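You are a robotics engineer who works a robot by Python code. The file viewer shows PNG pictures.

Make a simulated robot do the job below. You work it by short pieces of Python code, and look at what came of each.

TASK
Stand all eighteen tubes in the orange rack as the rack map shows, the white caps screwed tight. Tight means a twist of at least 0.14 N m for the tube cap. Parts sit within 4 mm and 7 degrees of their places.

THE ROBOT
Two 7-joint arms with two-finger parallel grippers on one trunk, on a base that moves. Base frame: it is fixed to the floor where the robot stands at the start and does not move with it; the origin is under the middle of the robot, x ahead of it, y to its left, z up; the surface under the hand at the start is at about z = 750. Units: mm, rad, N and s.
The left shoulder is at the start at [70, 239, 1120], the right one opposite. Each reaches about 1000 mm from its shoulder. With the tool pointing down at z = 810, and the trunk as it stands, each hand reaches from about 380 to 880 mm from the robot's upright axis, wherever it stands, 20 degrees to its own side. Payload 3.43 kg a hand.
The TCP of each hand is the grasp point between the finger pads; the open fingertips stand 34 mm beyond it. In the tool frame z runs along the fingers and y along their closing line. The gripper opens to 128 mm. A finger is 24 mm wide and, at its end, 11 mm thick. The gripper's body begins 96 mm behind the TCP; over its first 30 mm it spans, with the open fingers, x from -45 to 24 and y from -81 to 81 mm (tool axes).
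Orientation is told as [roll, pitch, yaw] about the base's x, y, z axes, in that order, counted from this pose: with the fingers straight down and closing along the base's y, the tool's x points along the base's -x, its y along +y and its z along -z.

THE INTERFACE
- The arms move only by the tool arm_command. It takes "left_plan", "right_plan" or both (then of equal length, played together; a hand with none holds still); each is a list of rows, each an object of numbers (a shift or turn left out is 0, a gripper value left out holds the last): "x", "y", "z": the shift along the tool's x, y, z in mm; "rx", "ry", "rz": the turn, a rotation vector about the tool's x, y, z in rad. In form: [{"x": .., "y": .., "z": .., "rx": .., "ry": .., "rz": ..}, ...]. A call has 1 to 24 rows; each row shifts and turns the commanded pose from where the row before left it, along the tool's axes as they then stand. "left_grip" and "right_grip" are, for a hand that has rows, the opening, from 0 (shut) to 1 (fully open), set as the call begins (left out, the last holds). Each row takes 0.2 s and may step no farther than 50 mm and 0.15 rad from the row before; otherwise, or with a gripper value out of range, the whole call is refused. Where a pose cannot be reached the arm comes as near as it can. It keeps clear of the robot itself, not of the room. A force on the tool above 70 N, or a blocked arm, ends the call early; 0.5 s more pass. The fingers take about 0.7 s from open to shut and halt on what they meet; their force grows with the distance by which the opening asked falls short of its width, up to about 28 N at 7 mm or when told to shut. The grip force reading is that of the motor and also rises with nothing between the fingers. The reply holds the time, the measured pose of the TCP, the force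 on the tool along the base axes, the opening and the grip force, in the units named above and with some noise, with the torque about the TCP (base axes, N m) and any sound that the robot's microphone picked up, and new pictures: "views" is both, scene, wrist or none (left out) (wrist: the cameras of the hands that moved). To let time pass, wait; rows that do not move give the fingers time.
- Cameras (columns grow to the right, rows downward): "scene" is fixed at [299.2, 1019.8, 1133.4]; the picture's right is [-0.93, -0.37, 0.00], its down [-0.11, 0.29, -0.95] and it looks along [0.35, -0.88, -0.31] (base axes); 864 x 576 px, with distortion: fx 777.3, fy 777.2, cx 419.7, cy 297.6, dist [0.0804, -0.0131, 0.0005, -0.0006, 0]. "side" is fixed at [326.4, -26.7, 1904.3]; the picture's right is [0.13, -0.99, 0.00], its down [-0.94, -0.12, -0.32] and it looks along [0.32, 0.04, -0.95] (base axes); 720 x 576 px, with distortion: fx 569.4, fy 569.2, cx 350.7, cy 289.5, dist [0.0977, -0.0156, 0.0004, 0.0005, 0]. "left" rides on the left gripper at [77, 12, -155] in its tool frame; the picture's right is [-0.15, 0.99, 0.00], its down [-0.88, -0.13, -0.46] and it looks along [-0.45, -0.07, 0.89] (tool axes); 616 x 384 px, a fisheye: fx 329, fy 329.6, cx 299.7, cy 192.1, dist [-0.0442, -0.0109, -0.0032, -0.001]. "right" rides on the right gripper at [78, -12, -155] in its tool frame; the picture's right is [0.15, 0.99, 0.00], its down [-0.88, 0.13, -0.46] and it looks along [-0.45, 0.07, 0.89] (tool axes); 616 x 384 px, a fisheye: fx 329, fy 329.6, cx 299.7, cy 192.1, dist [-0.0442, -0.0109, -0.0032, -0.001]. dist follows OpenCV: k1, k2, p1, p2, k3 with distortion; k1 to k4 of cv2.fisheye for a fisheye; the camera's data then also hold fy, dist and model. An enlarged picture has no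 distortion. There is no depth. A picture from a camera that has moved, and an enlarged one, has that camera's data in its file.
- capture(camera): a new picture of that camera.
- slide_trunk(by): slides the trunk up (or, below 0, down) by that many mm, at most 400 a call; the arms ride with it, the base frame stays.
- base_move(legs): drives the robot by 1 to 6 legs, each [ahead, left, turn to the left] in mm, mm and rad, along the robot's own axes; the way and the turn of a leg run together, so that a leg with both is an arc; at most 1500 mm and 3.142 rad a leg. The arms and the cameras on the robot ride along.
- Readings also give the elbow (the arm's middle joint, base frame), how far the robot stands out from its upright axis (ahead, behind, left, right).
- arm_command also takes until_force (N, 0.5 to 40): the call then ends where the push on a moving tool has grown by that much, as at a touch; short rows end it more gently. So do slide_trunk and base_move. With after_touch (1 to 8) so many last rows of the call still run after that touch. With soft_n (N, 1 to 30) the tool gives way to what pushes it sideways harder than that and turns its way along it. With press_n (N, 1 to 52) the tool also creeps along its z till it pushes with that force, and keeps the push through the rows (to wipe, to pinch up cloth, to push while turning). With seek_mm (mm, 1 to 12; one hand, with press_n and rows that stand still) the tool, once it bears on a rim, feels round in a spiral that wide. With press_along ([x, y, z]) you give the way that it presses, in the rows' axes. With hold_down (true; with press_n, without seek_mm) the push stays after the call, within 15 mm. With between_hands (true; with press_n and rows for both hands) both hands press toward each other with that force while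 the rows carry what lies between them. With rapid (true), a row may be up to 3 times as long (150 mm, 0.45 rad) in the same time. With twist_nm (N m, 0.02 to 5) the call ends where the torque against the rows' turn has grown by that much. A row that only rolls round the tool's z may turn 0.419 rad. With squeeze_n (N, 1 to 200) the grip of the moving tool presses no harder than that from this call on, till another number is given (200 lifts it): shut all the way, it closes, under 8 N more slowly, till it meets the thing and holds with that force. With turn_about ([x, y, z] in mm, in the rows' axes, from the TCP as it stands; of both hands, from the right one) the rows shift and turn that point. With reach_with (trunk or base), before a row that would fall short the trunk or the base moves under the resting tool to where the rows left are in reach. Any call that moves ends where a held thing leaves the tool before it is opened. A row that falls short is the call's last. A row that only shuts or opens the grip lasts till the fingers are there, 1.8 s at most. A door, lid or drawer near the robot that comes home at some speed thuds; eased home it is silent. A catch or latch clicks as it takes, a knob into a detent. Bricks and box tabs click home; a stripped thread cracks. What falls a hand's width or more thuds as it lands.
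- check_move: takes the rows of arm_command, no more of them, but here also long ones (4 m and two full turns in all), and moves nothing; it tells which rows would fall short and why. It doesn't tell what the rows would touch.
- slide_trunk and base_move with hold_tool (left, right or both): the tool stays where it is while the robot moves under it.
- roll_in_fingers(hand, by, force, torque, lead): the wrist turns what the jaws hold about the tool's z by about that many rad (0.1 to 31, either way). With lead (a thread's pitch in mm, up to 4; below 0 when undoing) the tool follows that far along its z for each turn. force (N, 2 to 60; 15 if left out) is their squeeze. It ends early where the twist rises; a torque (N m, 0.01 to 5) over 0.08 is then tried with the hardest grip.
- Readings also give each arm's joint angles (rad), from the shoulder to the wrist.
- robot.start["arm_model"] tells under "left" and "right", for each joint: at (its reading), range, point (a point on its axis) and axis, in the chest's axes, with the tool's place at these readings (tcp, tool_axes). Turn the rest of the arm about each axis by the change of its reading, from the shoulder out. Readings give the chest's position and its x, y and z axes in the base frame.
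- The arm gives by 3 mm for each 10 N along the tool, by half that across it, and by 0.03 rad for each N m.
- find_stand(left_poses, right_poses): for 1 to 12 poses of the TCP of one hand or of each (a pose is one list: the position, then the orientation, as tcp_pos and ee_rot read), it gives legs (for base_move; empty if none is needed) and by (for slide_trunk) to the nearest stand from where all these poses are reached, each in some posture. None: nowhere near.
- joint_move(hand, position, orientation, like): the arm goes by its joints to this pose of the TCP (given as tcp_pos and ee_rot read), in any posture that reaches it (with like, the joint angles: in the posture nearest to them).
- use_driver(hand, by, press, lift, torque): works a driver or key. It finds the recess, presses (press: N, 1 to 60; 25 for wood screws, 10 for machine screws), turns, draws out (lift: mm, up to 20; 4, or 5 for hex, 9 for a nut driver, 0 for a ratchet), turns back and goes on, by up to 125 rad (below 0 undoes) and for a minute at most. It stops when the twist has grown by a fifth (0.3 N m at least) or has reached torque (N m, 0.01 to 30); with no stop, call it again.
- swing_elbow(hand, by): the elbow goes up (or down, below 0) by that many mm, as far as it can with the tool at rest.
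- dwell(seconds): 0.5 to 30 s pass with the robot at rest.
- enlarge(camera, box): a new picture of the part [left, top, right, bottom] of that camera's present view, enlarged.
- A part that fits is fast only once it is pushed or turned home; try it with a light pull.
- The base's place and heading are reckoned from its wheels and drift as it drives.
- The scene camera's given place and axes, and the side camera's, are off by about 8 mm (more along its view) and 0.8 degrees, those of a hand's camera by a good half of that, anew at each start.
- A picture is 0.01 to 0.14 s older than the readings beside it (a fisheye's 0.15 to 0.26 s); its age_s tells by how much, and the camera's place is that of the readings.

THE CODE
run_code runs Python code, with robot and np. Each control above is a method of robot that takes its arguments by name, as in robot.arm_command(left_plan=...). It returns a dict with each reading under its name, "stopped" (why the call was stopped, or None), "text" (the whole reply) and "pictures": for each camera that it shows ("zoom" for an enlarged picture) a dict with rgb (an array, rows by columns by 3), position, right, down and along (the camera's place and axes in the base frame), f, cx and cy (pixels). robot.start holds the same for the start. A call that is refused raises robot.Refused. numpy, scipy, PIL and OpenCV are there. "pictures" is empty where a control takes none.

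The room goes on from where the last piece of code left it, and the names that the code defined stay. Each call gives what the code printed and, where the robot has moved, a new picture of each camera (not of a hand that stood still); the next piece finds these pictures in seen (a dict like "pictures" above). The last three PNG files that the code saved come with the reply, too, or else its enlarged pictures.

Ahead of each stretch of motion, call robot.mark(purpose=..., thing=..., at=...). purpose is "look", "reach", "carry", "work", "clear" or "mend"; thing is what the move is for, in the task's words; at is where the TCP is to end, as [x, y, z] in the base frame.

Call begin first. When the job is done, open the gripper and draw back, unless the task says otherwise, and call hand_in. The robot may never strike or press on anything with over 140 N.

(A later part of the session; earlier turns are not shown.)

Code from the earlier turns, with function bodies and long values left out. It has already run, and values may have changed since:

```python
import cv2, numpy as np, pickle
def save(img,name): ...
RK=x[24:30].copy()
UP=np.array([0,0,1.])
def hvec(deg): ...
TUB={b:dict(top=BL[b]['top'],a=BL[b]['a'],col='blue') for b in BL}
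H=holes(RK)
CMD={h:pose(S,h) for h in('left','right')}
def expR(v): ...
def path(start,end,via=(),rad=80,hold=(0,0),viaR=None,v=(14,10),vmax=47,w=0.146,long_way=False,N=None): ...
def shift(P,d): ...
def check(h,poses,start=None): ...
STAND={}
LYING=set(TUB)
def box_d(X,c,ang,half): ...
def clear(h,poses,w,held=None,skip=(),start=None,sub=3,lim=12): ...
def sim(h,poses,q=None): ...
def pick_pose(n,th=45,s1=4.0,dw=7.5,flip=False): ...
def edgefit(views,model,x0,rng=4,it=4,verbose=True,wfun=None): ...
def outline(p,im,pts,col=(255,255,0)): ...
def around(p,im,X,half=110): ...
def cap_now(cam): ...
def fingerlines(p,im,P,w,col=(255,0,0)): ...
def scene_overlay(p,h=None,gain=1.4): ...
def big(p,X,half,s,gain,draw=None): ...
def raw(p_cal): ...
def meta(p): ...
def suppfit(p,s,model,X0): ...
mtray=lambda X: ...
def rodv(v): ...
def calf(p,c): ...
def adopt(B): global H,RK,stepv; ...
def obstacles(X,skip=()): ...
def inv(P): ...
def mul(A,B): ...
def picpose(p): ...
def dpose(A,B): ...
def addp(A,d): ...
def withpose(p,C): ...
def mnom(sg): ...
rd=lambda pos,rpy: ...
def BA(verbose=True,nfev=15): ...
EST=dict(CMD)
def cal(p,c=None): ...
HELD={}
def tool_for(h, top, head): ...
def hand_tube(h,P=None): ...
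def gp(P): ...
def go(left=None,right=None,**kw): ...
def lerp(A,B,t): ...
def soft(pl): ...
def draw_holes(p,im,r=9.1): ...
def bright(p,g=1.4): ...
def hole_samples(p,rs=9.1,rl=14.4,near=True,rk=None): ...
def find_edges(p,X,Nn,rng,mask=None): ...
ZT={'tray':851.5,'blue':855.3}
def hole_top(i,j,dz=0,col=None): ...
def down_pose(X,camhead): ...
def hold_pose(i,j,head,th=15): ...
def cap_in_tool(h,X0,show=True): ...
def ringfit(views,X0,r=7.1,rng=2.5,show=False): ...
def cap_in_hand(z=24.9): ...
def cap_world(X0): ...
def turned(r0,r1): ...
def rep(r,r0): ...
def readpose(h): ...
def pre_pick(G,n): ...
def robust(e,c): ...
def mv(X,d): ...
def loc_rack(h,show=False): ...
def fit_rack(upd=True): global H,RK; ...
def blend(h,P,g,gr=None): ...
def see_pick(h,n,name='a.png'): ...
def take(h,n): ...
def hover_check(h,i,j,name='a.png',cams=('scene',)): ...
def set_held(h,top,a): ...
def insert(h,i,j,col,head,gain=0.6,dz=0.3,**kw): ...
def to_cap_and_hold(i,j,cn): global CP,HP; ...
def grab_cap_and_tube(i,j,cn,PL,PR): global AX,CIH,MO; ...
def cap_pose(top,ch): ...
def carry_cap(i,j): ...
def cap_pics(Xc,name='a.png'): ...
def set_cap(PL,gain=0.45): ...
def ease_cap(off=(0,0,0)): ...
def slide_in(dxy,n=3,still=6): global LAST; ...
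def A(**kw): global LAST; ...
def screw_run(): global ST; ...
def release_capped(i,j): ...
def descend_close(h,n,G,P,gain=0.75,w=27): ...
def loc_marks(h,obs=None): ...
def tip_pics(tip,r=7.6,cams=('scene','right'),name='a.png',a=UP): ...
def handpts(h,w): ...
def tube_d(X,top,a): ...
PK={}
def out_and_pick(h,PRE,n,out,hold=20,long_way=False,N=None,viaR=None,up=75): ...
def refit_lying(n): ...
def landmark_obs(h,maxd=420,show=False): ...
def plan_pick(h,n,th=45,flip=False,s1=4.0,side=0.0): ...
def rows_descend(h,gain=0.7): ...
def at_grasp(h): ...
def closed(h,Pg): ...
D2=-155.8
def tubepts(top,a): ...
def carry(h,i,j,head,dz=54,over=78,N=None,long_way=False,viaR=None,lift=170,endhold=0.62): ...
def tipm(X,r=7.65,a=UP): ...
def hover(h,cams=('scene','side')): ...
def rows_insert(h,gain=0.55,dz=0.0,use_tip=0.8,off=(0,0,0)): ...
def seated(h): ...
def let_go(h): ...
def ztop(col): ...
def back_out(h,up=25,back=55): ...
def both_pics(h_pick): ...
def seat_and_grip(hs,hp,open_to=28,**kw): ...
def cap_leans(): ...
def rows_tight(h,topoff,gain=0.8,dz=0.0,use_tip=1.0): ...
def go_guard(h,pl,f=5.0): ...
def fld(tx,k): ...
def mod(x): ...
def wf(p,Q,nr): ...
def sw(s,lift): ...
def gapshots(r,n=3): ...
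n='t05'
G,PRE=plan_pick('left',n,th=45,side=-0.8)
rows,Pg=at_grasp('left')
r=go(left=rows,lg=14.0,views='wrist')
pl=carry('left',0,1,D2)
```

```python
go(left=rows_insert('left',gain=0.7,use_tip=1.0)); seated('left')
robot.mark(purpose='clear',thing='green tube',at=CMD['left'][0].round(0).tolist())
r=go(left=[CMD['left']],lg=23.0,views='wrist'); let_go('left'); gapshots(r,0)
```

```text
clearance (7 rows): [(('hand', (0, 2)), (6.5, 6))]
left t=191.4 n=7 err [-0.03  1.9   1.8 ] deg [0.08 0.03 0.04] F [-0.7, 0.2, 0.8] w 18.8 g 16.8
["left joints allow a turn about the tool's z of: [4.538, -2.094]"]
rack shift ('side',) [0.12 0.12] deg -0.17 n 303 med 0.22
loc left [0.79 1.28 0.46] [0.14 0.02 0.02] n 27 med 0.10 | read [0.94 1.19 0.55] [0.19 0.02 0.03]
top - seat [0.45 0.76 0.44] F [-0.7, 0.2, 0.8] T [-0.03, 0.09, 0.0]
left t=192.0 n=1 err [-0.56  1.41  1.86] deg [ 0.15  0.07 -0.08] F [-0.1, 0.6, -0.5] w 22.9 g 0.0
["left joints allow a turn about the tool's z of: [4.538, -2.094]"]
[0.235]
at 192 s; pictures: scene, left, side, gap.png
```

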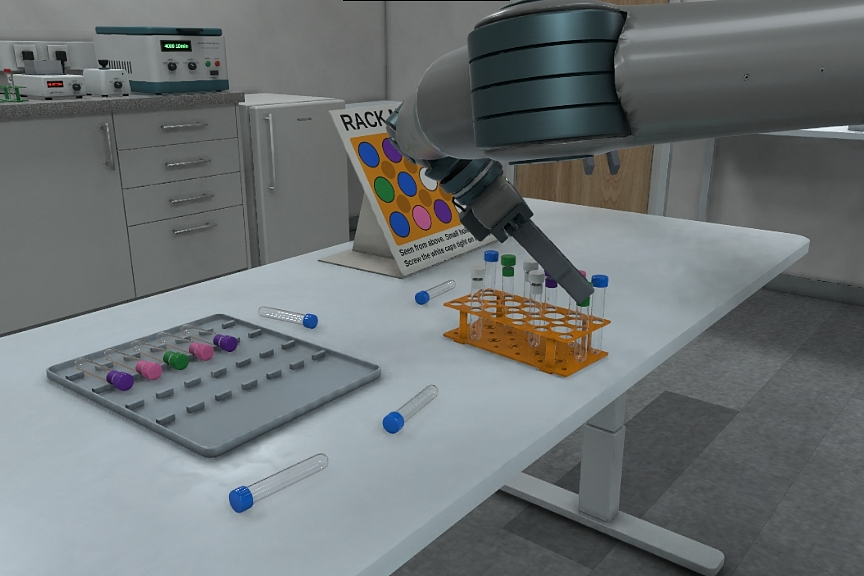

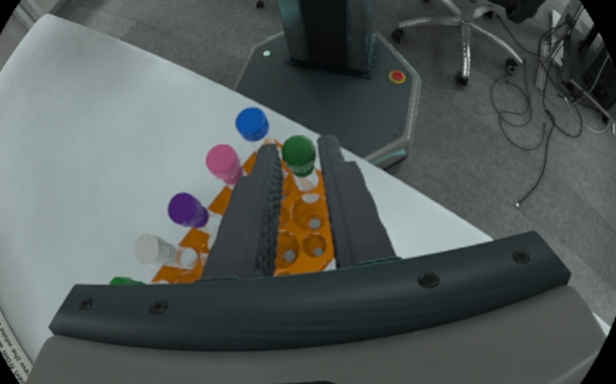

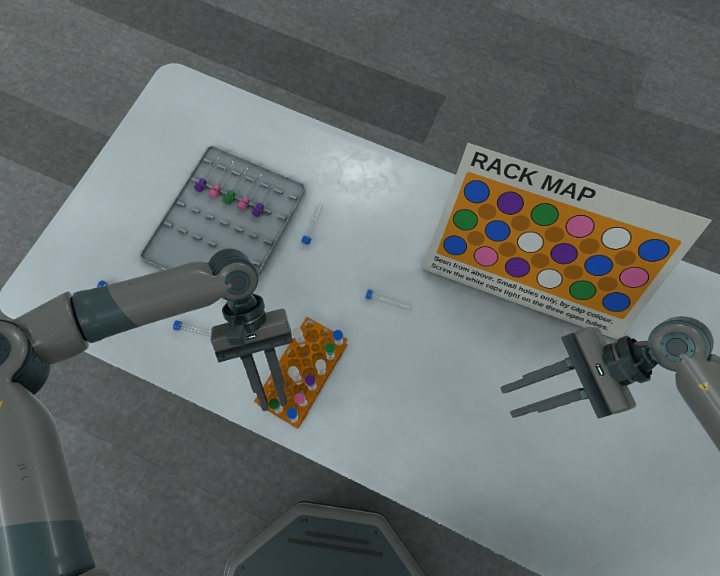

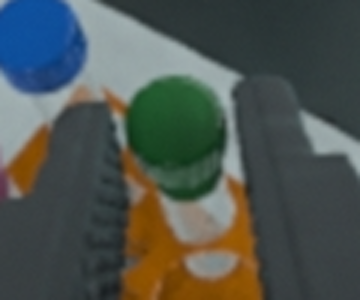

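```python
n='t04'
G,PRE=plan_pick('left',n,th=45,side=-1.2)
pl=out_and_pick('left',PRE,n,back_out('left',40,35),hold=24,up=70)
clear('left',pl,26.2); sim('left',pl); print(check('left',pl+[G]))
robot.mark(purpose='reach',thing='purple tube',at=G[0].round(0).tolist())
go(left=pl,lg=26.3)
EST['left']=loc_marks('left'); see_pick('left',n)
fit_rack(); cl=cap_leans()
```

```text
clearance (16 rows): [(('hand', (0, 1)), (2.9, 1)), (('hand', (0, 2)), (8.9, 1))]
sim end q [ 1.43  0.72 -1.72  1.39  1.06 -0.64  0.66] margin (0.4, 2) err 0.0
every row is in reach
left t=195.7 n=16 err [-0.33  0.24  0.28] deg [-0.02  0.21 -0.22] F [0.5, 0.0, 0.0] w 25.9 g 0.1
["left joints allow a turn about the tool's z of: [4.363, -3.84]"]
marks left 6 [-0.89 -0.37  0.24] [-0.04  0.16 -0.2 ] max res 0.6 | read [-0.49 -0.86 -0.95] [-0.05  0.16 -0.2 ]
tube top in tool [15.7   1.97 50.88]
rack shift ('side',) [ 0.04 -0.08] deg 0.09 n 414 med 0.22
cap offsets (along rack, to left): {(4, 0): [-2.3, 0.9], (2, 1): [-0.8, 2.4], (4, 2): [2.7, 0.2], (0, 2): [2.0, -1.5], (1, 2): [-2.4, 0.5], (5, 2): [-2.3, -0.1], (2, 2): [1.3, 1.2], (3, 2): [1.2, -0.9], (0, 1): [0.8, 1.1]}
at 196 s; pictures: scene, left, side, a.png, leans.png
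```

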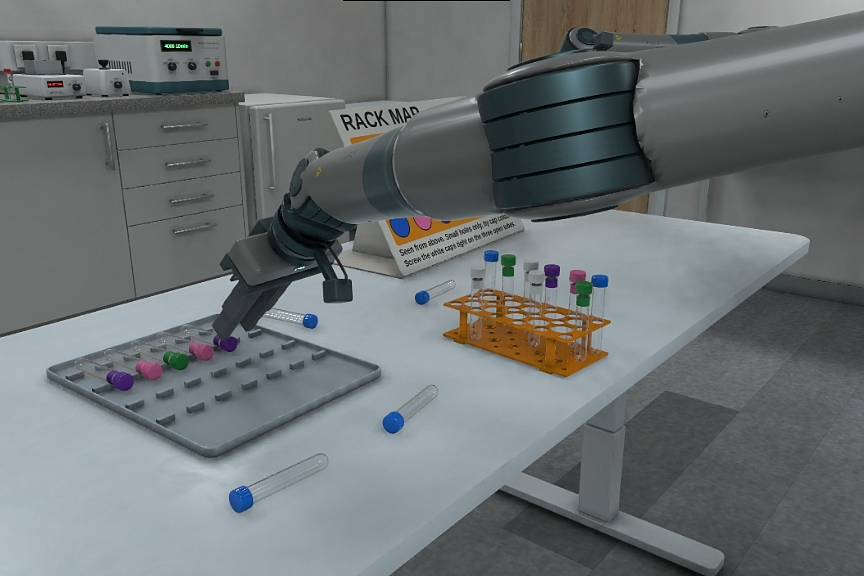

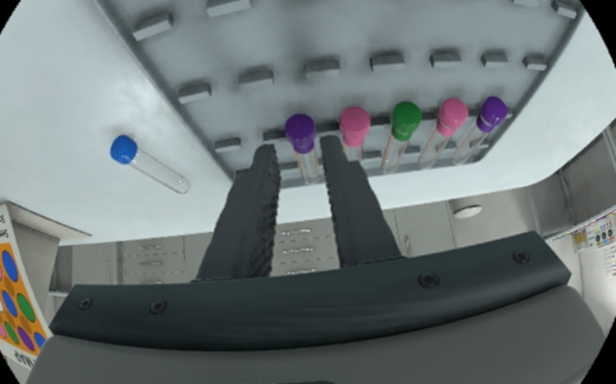

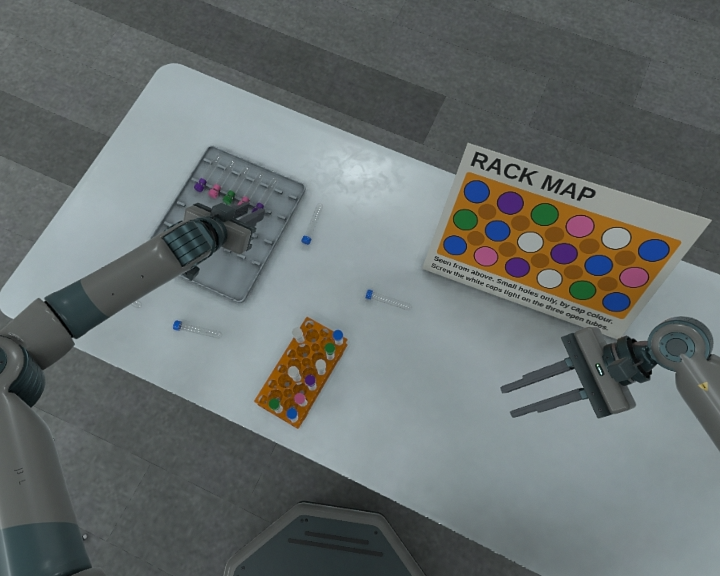

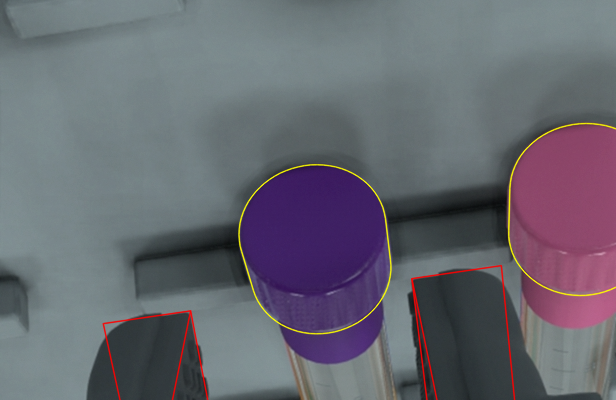

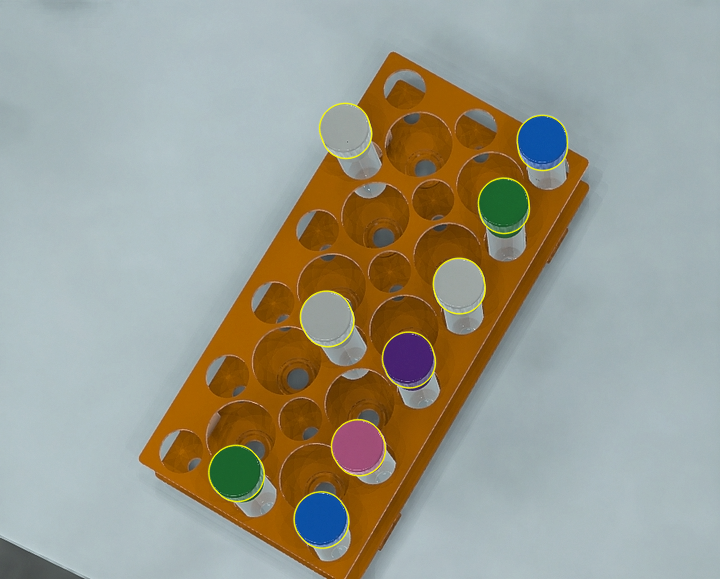

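```python
go(left=rows_descend('left',0.6))
rows,Pg=at_grasp('left')
r=go(left=rows,lg=14.5)
save(closed('left',Pg),'a.png')
pl=carry('left',3,1,D2,over=85)
```

```text
clearance (4 rows): [(('hand', 't04'), (1.6, 2)), (('hand', 'tray'), (2.0, 4)), (('hand', 't03'), (2.8, 4))]
left t=196.7 n=4 err [0.49 1.44 0.33] deg [-0.02  0.21 -0.22] F [0.4, 1.1, 0.4] w 25.9 g 0.1
["left joints allow a turn about the tool's z of: [4.363, -4.014]"]
marks left 5 [-0.22  1.39  0.49] [-0.08  0.2  -0.2 ] max res 0.5 | read [ 0.28 -0.27 -1.47] [-0.08  0.2  -0.21]
at grasp: err world [-0.22  1.39  0.49] tool [ 0.1   1.26 -0.78]
left t=197.7 n=1 err [ 2.29  0.34 -0.97] deg [ 0.19 -0.21  0.27] F [-0.5, 0.3, 0.0] w 19.0 g 16.8
["left joints allow a turn about the tool's z of: [4.363, -4.014]"]
marks left 4 [ 1.9  -0.62 -1.11] [ 0.17 -0.24  0.39] max res 0.2 | read [ 1.37 -0.79 -1.38] [ 0.17 -0.24  0.39]
before centring [10.    0.75 24.27] [ 0.71  0.   -0.71]
cap in the wrist picture: across [-0.84 -0.04] -> [ 9.21  0.   24.  ]
clearance (17 rows): [(('hand', 't03'), (6.2, 1)), (('tube', 'rack'), (10.2, 17))]
sim end q [ 1.62  0.46 -1.75  1.3   2.4  -1.68  1.24] margin (0.2, 11) err 0.0
every row is in reach
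at 198 s; pictures: scene, left, side, a.png
```

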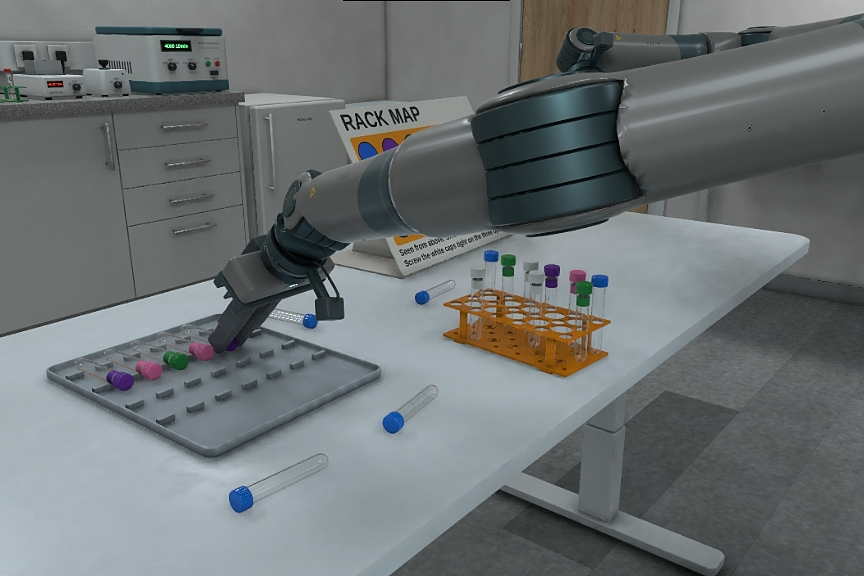

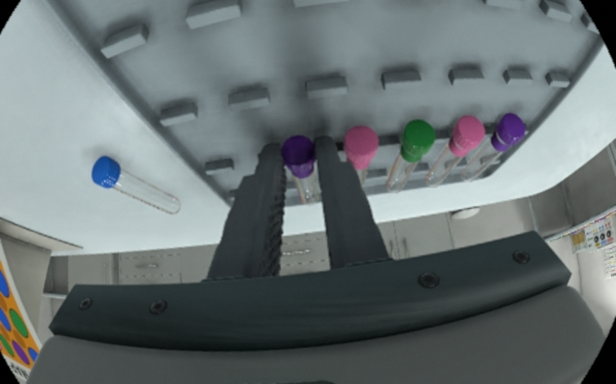

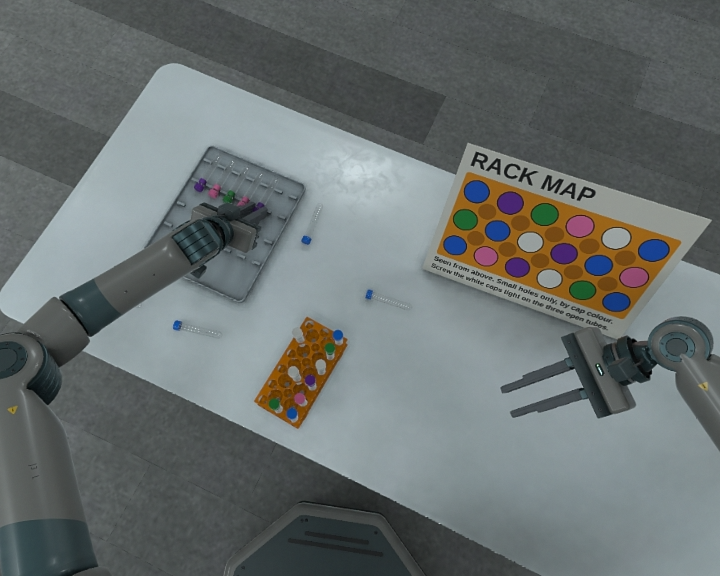

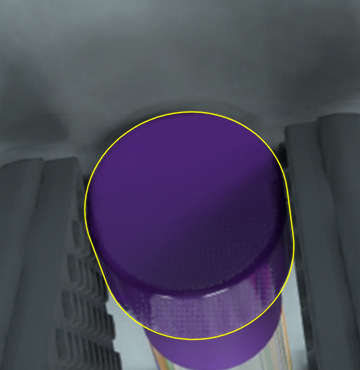

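```python
robot.mark(purpose='carry',thing='purple tube',at=(pl[-1][0]-54*UP).round(0).tolist())
go(left=pl); hover('left')
```

```text
left t=201.5 n=17 err [-0.15 -1.39  1.7 ] deg [ 0.02 -0.04  0.15] F [-0.1, 0.2, -0.1] w 19.0 g 17.4
["left joints allow a turn about the tool's z of: [4.363, -2.094]"]
rack shift ('side',) [-0.12 -0.1 ] deg 0.05 n 287 med 0.21
loc left [-0.37 -1.99  1.22] [0.01 0.09 0.27] n 80 med 0.15 | read [ 0.96 -1.85  0.35] [0.02 0.01 0.23]
top - hole [-0.31 -2.08] tip - hole: model [-0.45 -2.06] seen [-0.93 -2.48] in-hand shift [-0.62 -0.19]
at 202 s; pictures: scene, left, side, hov.png
```

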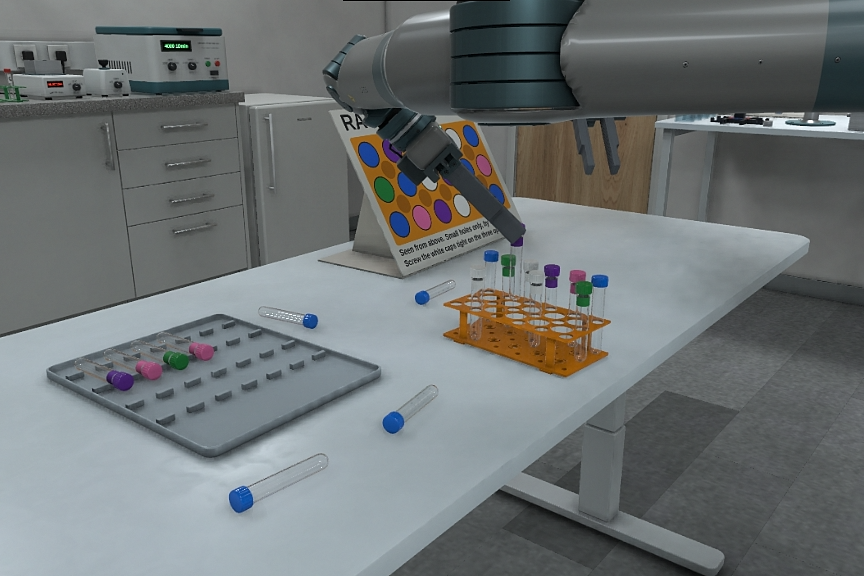

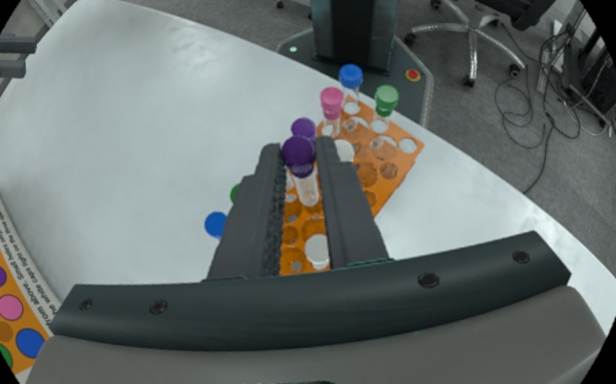

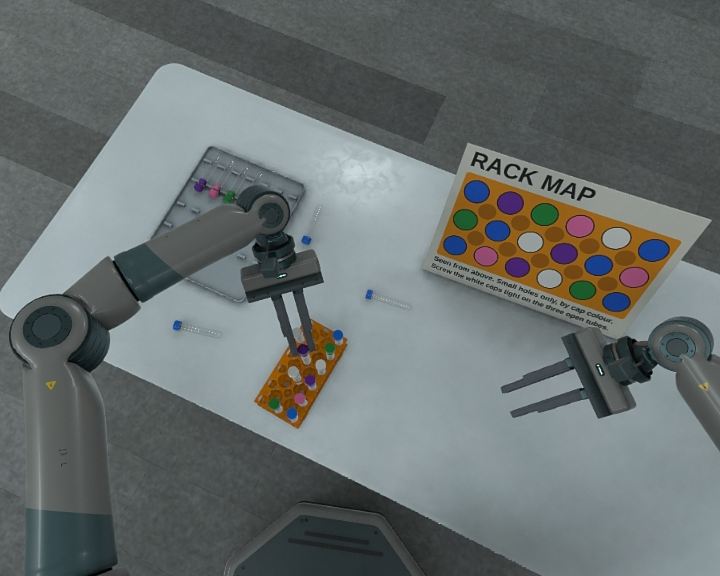

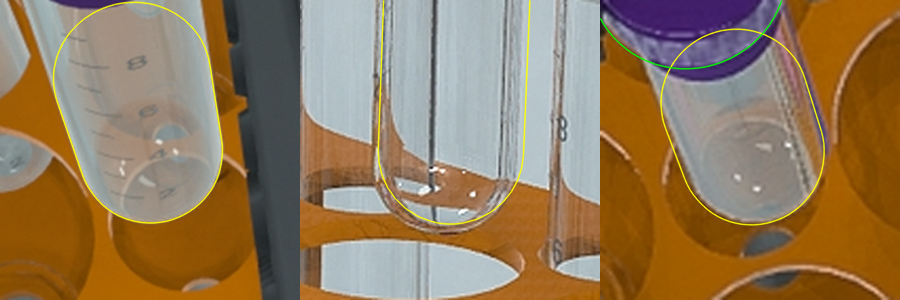

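```python
go(left=rows_insert('left',gain=0.6,use_tip=1.0,dz=0.3)); seated('left')
robot.mark(purpose='clear',thing='purple tube',at=CMD['left'][0].round(0).tolist())
r=go(left=[CMD['left']],lg=22.6,views='wrist'); let_go('left'); gapshots(r,0)
```

```text
clearance (7 rows): [(('hand', (2, 1)), (4.7, 5)), (('hand', (3, 2)), (5.7, 5))]
left t=203.1 n=7 err [1.46 0.42 1.44] deg [-0.09  0.02  0.05] F [0.2, 0.3, 7.0] w 19.0 g 16.5
["left joints allow a turn about the tool's z of: [4.363, -2.094]"]
rack shift ('side',) [ 0.32 -0.62] deg -0.06 n 262 med 0.20
loc left [ 1.02 -0.95  0.73] [-0.02  0.05  0.06] n 70 med 0.08 | read [ 1.73 -0.65  0.35] [-0.02  0.03  0.02]
top - seat [ 0.63 -0.42  1.05] F [0.2, 0.3, 7.0] T [-0.06, 0.17, -0.02]
left t=204.6 n=1 err [1.55 0.4  1.62] deg [ 0.02  0.17 -0.01] F [0.4, -0.6, 0.1] w 22.8 g 0.1
["left joints allow a turn about the tool's z of: [4.363, -2.094]"]
[0.229]
at 205 s; pictures: scene, left, side, gap.png
```

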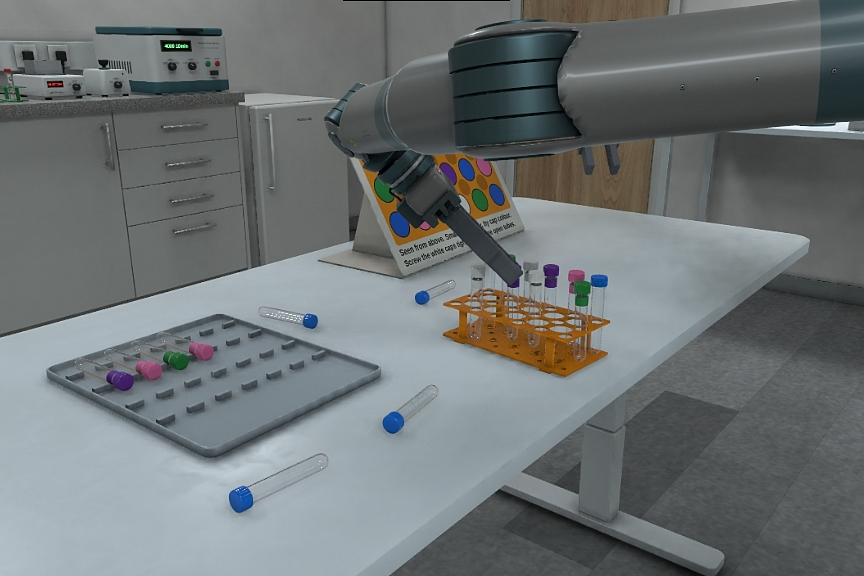

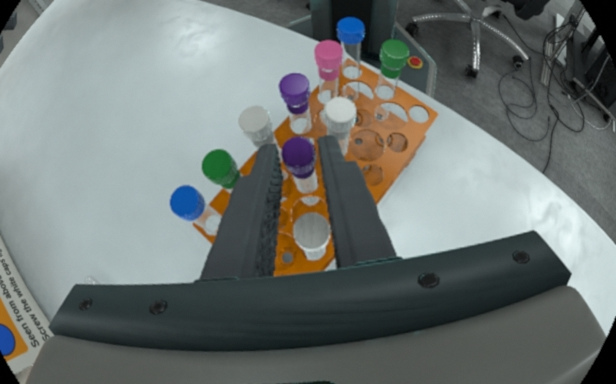

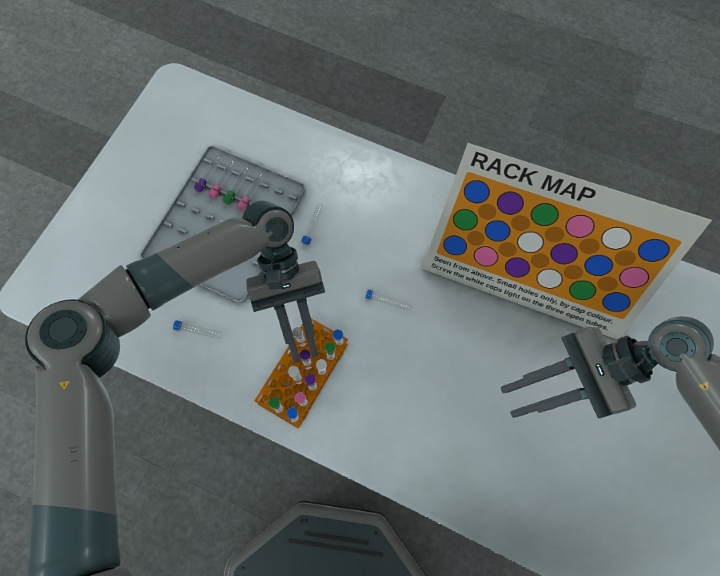

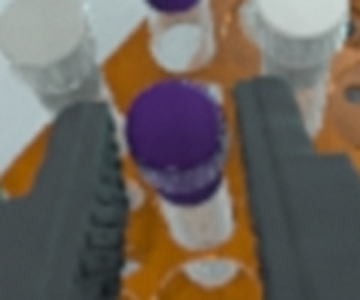

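```python
def trial(n,i,j,head,out,th=45,flip=False,s1=4,side=0,lw1=False,lw2=False,up=75,w=30,over=85,lift=170,hold=24,v1=None,v2=None):
    h='left'; sv=(CMD[h],EST[h],HELD[h],PK[h],set(LYING))
    try:
        G,PRE=plan_pick(h,n,th=th,flip=flip,s1=s1,side=side)
        pl=out_and_pick(h,PRE,n,out,hold=hold,long_way=lw1,up=up,viaR=v1); clear(h,pl,w); q=sim(h,pl+[G])
        CMD[h]=EST[h]=G; take(h,n)
        HOV=tool_for(h,np.r_[H[i,j,:2],ZT['tray']+54],head); g0=gp(G); g1=gp(HOV)
        p2=soft(path(G,HOV,via=[g0+[0,0,lift],g1+[0,0,over]],rad=[(lift-25,90),(60,over-30)],hold=(22,over*0.62),v=(10,3),long_way=lw2,viaR=v2))
        clear(h,p2,19,HELD[h],lim=16,skip=('tray','table')); q=sim(h,p2,q)
        clear(h,[shift(HOV,[0,0,-54])],19,start=HOV,lim=9,skip=('rack',),sub=10)
    finally:
        CMD[h],EST[h],HELD[h],PK[h]=sv[:4]; LYING.clear(); LYING.update(sv[4])
R90=np.degrees(RK[3])-90; print(R90)
out=back_out('left',50,20)
for fl in (False,True):
    for lw2 in (False,True):
        print('flip',fl,'lw2',lw2); trial('b4',4,1,R90,out,flip=fl,lw2=lw2)
```

```text
-111.97120620452544
flip False lw2 False
clearance (21 rows): [(('hand', (3, 1)), (4.7, 1)), (('hand', (2, 1)), (6.2, 1)), (('hand', (3, 2)), (7.2, 1))]
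sim end q [ 1.23  0.34 -1.33  1.04  1.94 -1.19 -1.24] margin (0.29, 1) err 0.0
before centring [ 9.45 -0.   25.8 ] [ 0.71  0.   -0.71]
clearance (26 rows): [(('tube', 'rack'), (10.2, 26))]
sim end q [ 1.57  0.73 -1.65  1.62  2.3  -1.16  1.88] margin (0.5, 21) err 0.0
clearance (1 rows): [(('hand', (4, 0)), (0.3, 1)), (('hand', (3, 1)), (3.3, 1))]
flip False lw2 True
clearance (21 rows): [(('hand', (3, 1)), (4.7, 1)), (('hand', (2, 1)), (6.2, 1)), (('hand', (3, 2)), (7.2, 1))]
sim end q [ 1.23  0.34 -1.33  1.04  1.94 -1.19 -1.24] margin (0.29, 1) err 0.0
before centring [ 9.45 -0.   25.8 ] [ 0.71  0.   -0.71]
clearance (28 rows): [(('tube', 'rack'), (10.2, 28))]
sim end q [ 0.88  0.35 -0.39  1.62  1.59 -1.97 -3.  ] margin (0.0, 15) err 326.0
clearance (1 rows): [(('hand', (4, 0)), (0.3, 1)), (('hand', (3, 1)), (3.3, 1))]
flip True lw2 False
clearance (11 rows): [(('hand', (3, 1)), (4.7, 1)), (('hand', (2, 1)), (6.2, 1)), (('hand', (3, 2)), (7.2, 1))]
sim end q [ 1.36  0.35 -1.64  1.04  2.22 -1.05  1.81] margin (0.31, 0) err 0.0
before centring [-9.45  0.   25.8 ] [-0.71 -0.   -0.71]
clearance (26 rows): [(('tube', 'rack'), (10.2, 26))]
sim end q [ 2.    0.28 -2.57  1.26  2.86 -1.34  3.  ] margin (0.0, 8) err 535.2
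clearance (1 rows): [(('hand', (4, 0)), (0.3, 1)), (('hand', (3, 1)), (3.3, 1))]
flip True lw2 True
clearance (11 rows): [(('hand', (3, 1)), (4.7, 1)), (('hand', (2, 1)), (6.2, 1)), (('hand', (3, 2)), (7.2, 1))]
sim end q [ 1.36  0.35 -1.64  1.04  2.22 -1.05  1.81] margin (0.31, 0) err 0.0
before centring [-9.45  0.   25.8 ] [-0.71 -0.   -0.71]
clearance (28 rows): [(('tube', 'rack'), (10.2, 28))]
sim end q [ 1.23  0.68 -1.12  1.62  2.   -1.43 -1.07] margin (0.51, 22) err 0.0
clearance (1 rows): [(('hand', (4, 0)), (0.3, 1)), (('hand', (3, 1)), (3.3, 1))]
at 205 s; pictures: none, as the robot has not moved
```

```python
LEAN={}
_obst=obstacles
def obstacles(X,skip=()):
    D=_obst(X,skip)
    for ij in STAND:
        if ij in D and ij in LEAN:
            top=hole_top(*ij)+np.r_[LEAN[ij],0]; a=top-np.r_[H[ij][:2],761.5]; D[ij]=tube_d(X,top,a/np.linalg.norm(a)).min()
    return D
fit_rack(); cl=cap_leans(); LEAN.update(cl)
def fitcheck(n,i,j,head,topoff,th,s1,flip,w=(19.5,23.5)):
    h='left'; sv=HELD[h]; G=pick_pose(n,th,s1,7.6,flip); t=TUB[n]; HELD[h]=(G[1].T@(t['top']-G[0]),G[1].T@t['a'])
    T=tool_for(h,hole_top(i,j)+topoff*hvec(np.degrees(RK[3])),head); HELD[h]=sv
    res=[]
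    for w_ in w:
        D=obstacles(handpts(h,w_)@T[1].T+T[0],('rack',)); res.append({k:round(float(v),1) for k,v in D.items() if v<7})
    Dp=obstacles(handpts(h,30)@G[1].T+G[0],(n,))
    print(head,topoff,th,s1,res,'pick',{k:round(float(v),1) for k,v in Dp.items() if v<15})
for th in (45,50,55):
    for head in (-112,-107):
        for to in (1,2): fitcheck('b4',4,1,head,to,th,4,True)
```

```text
rack shift ('side',) [ 0.23 -0.24] deg 0.01 n 260 med 0.21
cap offsets (along rack, to left): {(4, 0): [-2.3, 0.9], (2, 1): [-0.8, 2.5], (4, 2): [2.6, 0.8], (0, 2): [2.0, -1.7], (1, 2): [-1.7, 1.0], (5, 2): [-2.5, 0.6], (2, 2): [1.3, 1.8], (3, 2): [1.2, -1.5], (0, 1): [1.6, 1.9], (3, 1): [1.6, 0.2]}
-112 1 45 4 [{(4, 0): -0.8, (3, 1): 2.4}, {(4, 0): 0.2, (3, 1): 0.4}] pick {'table': 2.2}
-112 2 45 4 [{(4, 0): -1.5, (3, 1): 3.4}, {(4, 0): -0.1, (3, 1): 1.4}] pick {'table': 2.2}
-107 1 45 4 [{(4, 0): 0.8, (3, 1): 2.3}, {(4, 0): 2.6, (3, 1): 0.3}] pick {'table': 2.2}
-107 2 45 4 [{(4, 0): 0.1, (3, 1): 3.2}, {(4, 0): 1.7, (3, 1): 1.3}] pick {'table': 2.2}
-112 1 50 4 [{(4, 0): 0.7, (3, 1): 2.4}, {(4, 0): 1.8, (3, 1): 0.4}] pick {'table': 2.2}
-112 2 50 4 [{(4, 0): 0.1, (3, 1): 3.4}, {(4, 0): 1.3, (3, 1): 1.4}] pick {'table': 2.2}
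-107 1 50 4 [{(4, 0): 2.4, (3, 1): 2.3}, {(4, 0): 3.8, (3, 1): 0.3}] pick {'table': 2.2}
-107 2 50 4 [{(4, 0): 1.9, (3, 1): 3.3}, {(4, 0): 3.1, (3, 1): 1.3}] pick {'table': 2.2}
-112 1 55 4 [{(4, 0): 2.2, (3, 1): 2.4}, {(4, 0): 3.4, (3, 1): 0.4}] pick {'table': 2.2}
-112 2 55 4 [{(4, 0): 1.7, (3, 1): 3.4}, {(4, 0): 2.8, (3, 1): 1.4}] pick {'table': 2.2}
-107 1 55 4 [{(4, 0): 4.1, (3, 1): 2.3}, {(4, 0): 5.3, (3, 1): 0.3}] pick {'table': 2.2}
-107 2 55 4 [{(4, 0): 3.6, (3, 1): 3.3}, {(4, 0): 4.7, (3, 1): 1.3}] pick {'table': 2.2}
at 205 s; pictures: leans.png
```

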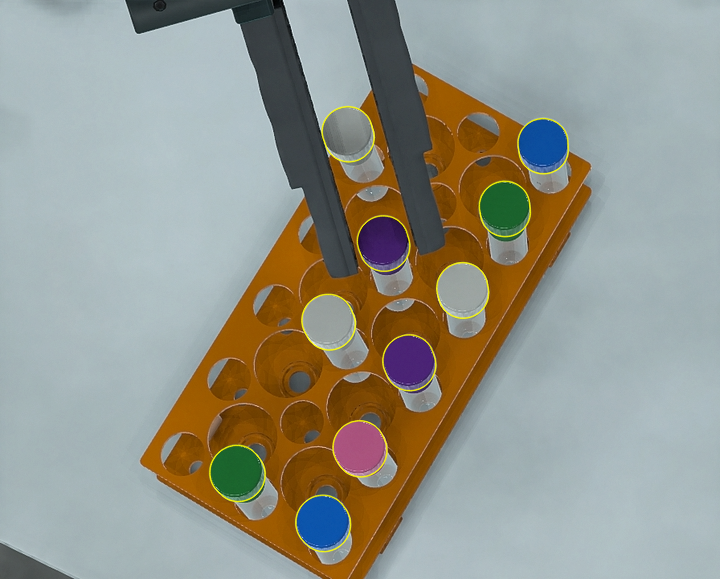

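```python
n='b4'
trial(n,4,1,-107,out,th=55,flip=True,lw2=True)
G,PRE=plan_pick('left',n,th=55,flip=True)
pl=out_and_pick('left',PRE,n,out,hold=24,up=85)
clear('left',pl,32); sim('left',pl); print(check('left',pl+[G]))
```

```text
clearance (11 rows): [(('hand', (3, 1)), (3.4, 1)), (('hand', (2, 1)), (4.8, 1)), (('hand', (3, 2)), (7.3, 1))]
sim end q [ 1.26  0.37 -1.51  0.96  2.32 -1.11  1.66] margin (0.3, 1) err 0.0
before centring [-8.07  0.   26.36] [-0.57 -0.   -0.82]
clearance (27 rows): [(('tube', 'rack'), (10.2, 27)), (('tube', (3, 1)), (15.0, 27))]
sim end q [ 1.34  0.69 -1.22  1.72  1.89 -1.39 -0.87] margin (0.44, 15) err 0.0
clearance (1 rows): [(('hand', (3, 1)), (1.5, 1)), (('hand', (4, 0)), (3.4, 1))]
clearance (11 rows): [(('hand', (3, 1)), (4.4, 1)), (('hand', (2, 1)), (4.9, 1)), (('hand', (3, 2)), (7.3, 1))]
sim end q [ 1.3   0.4  -1.52  0.99  2.33 -1.12  1.68] margin (0.3, 1) err 0.0
every row is in reach
at 205 s; pictures: scene, side
```

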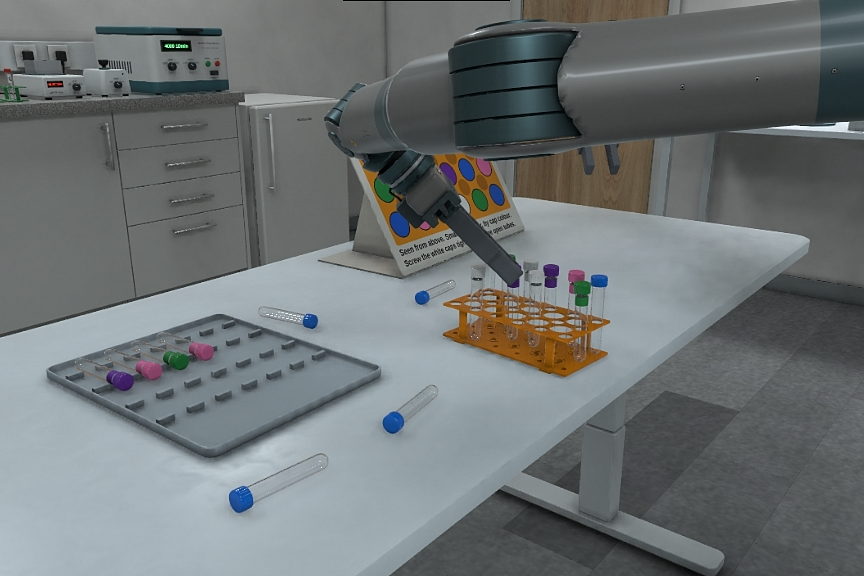

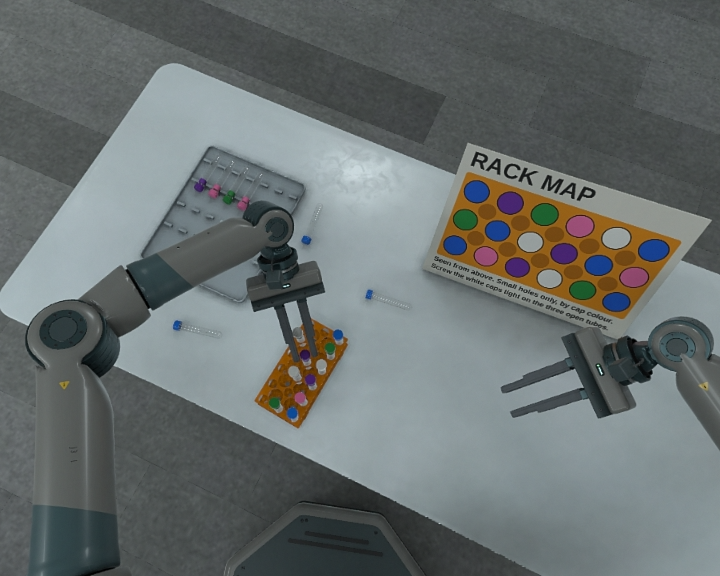

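```python
robot.mark(purpose='reach',thing='blue tube',at=G[0].round(0).tolist())
go(left=pl,lg=30)
EST['left']=loc_marks('left'); see_pick('left',n)
```

```text
left t=207.2 n=11 err [ 2.75  1.08 -2.11] deg [-0.02 -0.1   0.08] F [0.3, -0.6, 0.2] w 30.1 g 0.1
["left joints allow a turn about the tool's z of: [4.712, -1.571]"]
marks left 1 [ 2.74 -0.31 -3.14] [ 0.09 -0.04  0.14] max res 0.2 | read [ 3.    0.24 -3.47] [ 0.09 -0.04  0.14]
tube top in tool [-16.14   2.84  47.6 ]
at 207 s; pictures: scene, left, side, a.png
```

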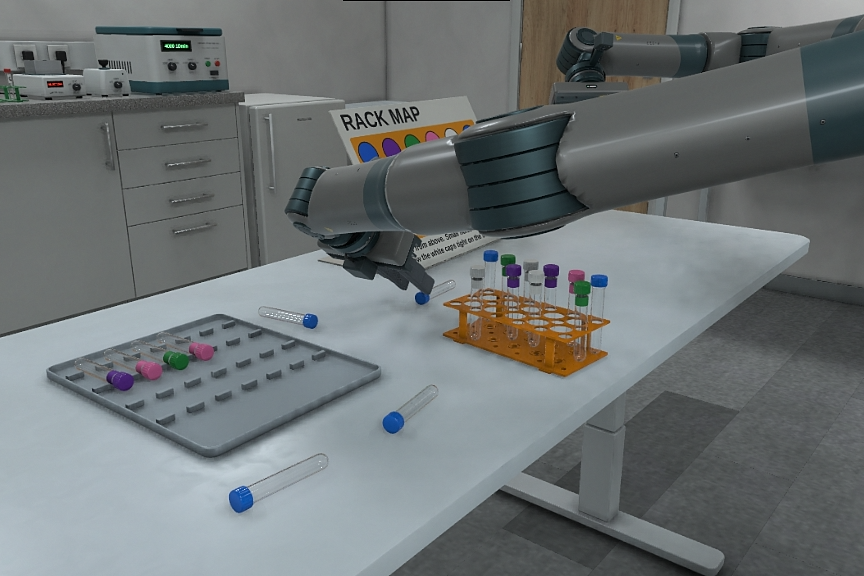

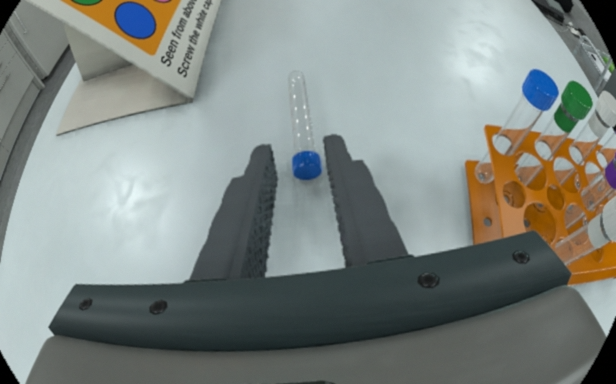

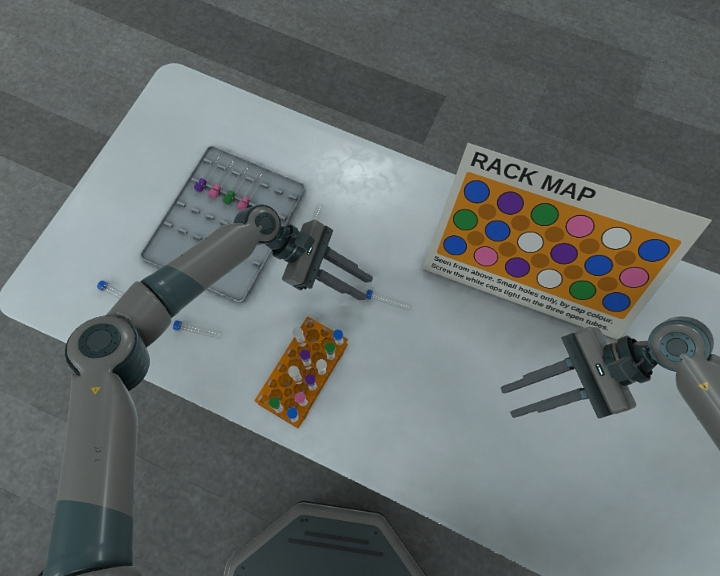

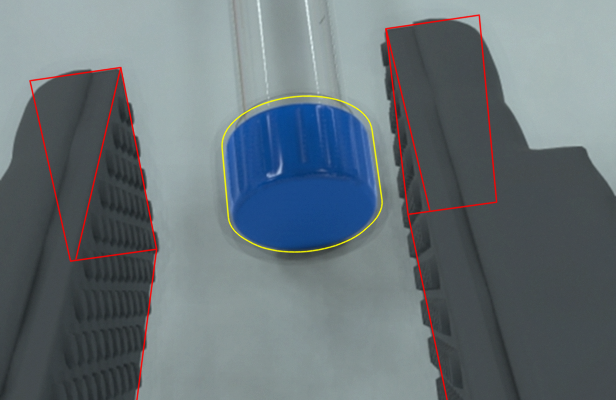

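```python
go(left=rows_descend('left',0.6))
rows,Pg=at_grasp('left')
r=go(left=rows,lg=14.5)
save(closed('left',Pg),'a.png')
pl=carry('left',4,1,-107,over=85,long_way=True)
```

```text
clearance (4 rows): [(('hand', 'table'), (2.2, 4))]
left t=208.4 n=4 err [0.2  1.78 0.43] deg [ 0.04 -0.08  0.03] F [0.8, 0.5, 0.0] w 30.1 g 0.0
["left joints allow a turn about the tool's z of: [4.712, -1.571]"]
marks left 1 [ 0.21  0.62 -0.67] [ 0.08 -0.05  0.04] max res 0.0 | read [ 0.09  0.75 -0.74] [ 0.09 -0.05  0.04]
at grasp: err world [ 0.21  0.62 -0.67] tool [-0.92 -0.09 -0.12]
left t=209.2 n=1 err [-0.2   1.1   0.83] deg [-0.04 -0.05 -0.09] F [0.2, 0.4, 0.4] w 19.1 g 16.8
["left joints allow a turn about the tool's z of: [4.712, -1.571]"]
before centring [-7.17 -0.03 26.4 ] [-0.57  0.   -0.82]
cap in the wrist picture: across [-0.03 -0.1 ] -> [-7.2   0.   26.39]
clearance (27 rows): [(('tube', 'rack'), (10.2, 27)), (('tube', (3, 1)), (15.0, 27))]
sim end q [ 1.35  0.69 -1.24  1.73  1.9  -1.38 -0.87] margin (0.46, 14) err 0.0
every row is in reach
at 209 s; pictures: scene, left, side, a.png
```

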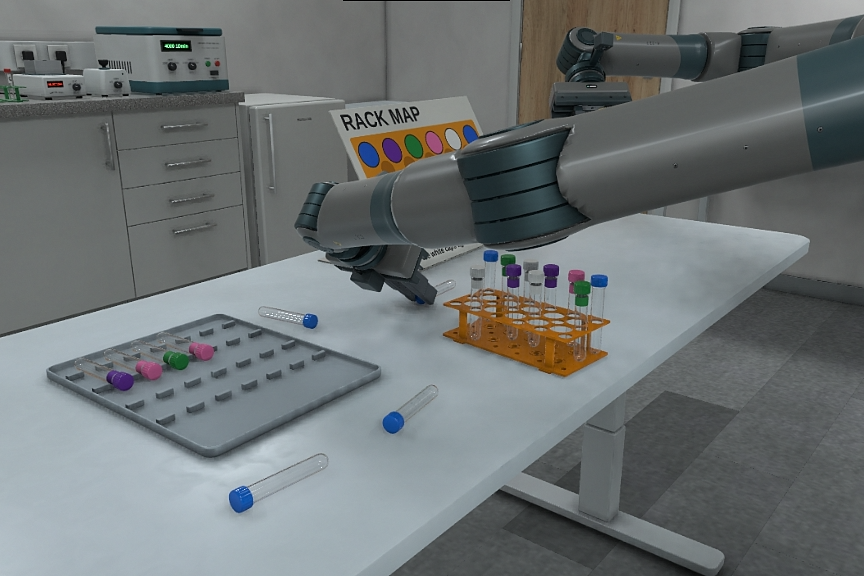

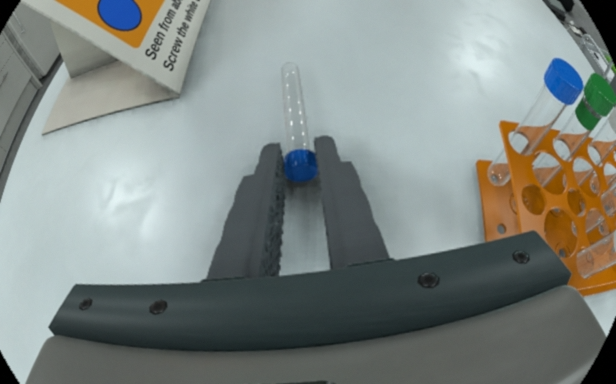

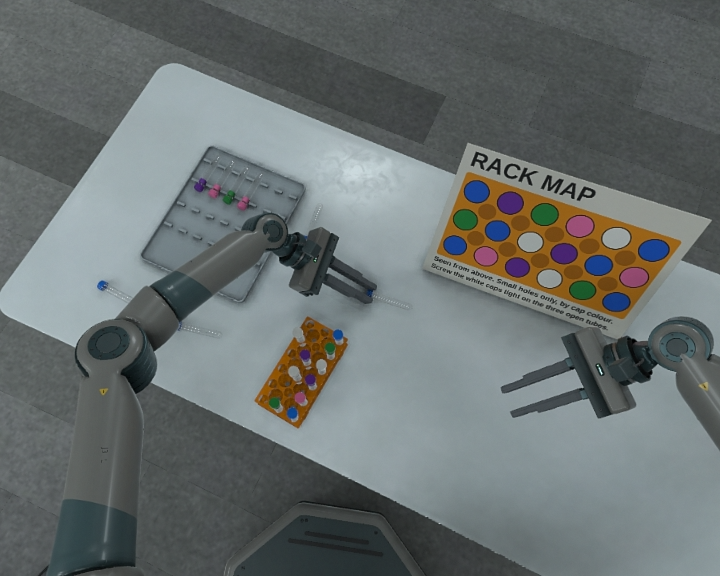

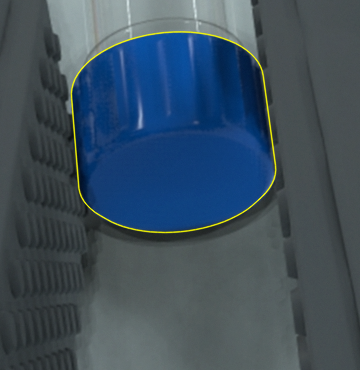

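```python
def go_long(pl,**kw):
    k=len(pl)-24
    if k>0: go(left=pl[:k],**kw); pl=pl[k:]
    return go(left=pl,**kw)
print([round(float(gp(P)[2]-gp(CMD['left'])[2])) for P in pl])
robot.mark(purpose='carry',thing='blue tube',at=(pl[-1][0]-54*UP).round(0).tolist())
go_long(pl); hover('left'); cl=cap_leans()
```

```text
[19, 40, 56, 71, 85, 97, 109, 120, 131, 142, 151, 161, 169, 177, 184, 190, 195, 199, 202, 206, 209, 209, 200, 174, 149, 141, 139]
left t=210.4 n=3 err [0.23 1.54 0.84] deg [-0.14 -0.18 -0.15] F [-0.5, -0.8, 0.3] w 19.1 g 16.6
["left joints allow a turn about the tool's z of: [4.538, -1.745]"]
left t=215.6 n=24 err [-0.26 -0.21  1.42] deg [-0.07  0.31 -0.17] F [-0.8, 0.4, -0.1] w 19.1 g 16.4
["left joints allow a turn about the tool's z of: [2.094, -4.538]"]
rack shift ('side',) [-0.1  -0.12] deg 0.04 n 282 med 0.21
loc left [-1.42 -2.09  1.68] [-0.17  0.26 -0.12] n 216 med 0.10 | read [-0.98 -0.47  0.66] [-0.1   0.34 -0.02]
top - hole [-1.53 -2.09] tip - hole: model [-1.95 -2.37] seen [-1.21  0.57] in-hand shift [-3.02 -0.15]
cap offsets (along rack, to left): {(4, 0): [-2.5, 0.2], (2, 1): [-0.8, 2.5], (4, 2): [2.6, 0.9], (0, 2): [2.1, -1.7], (1, 2): [-1.7, 1.1], (5, 2): [-2.5, 0.7], (2, 2): [1.3, 1.7], (3, 2): [1.2, -1.5], (0, 1): [1.7, 1.8], (3, 1): [1.7, 0.3]}
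at 216 s; pictures: scene, left, side, hov.png, leans.png
```

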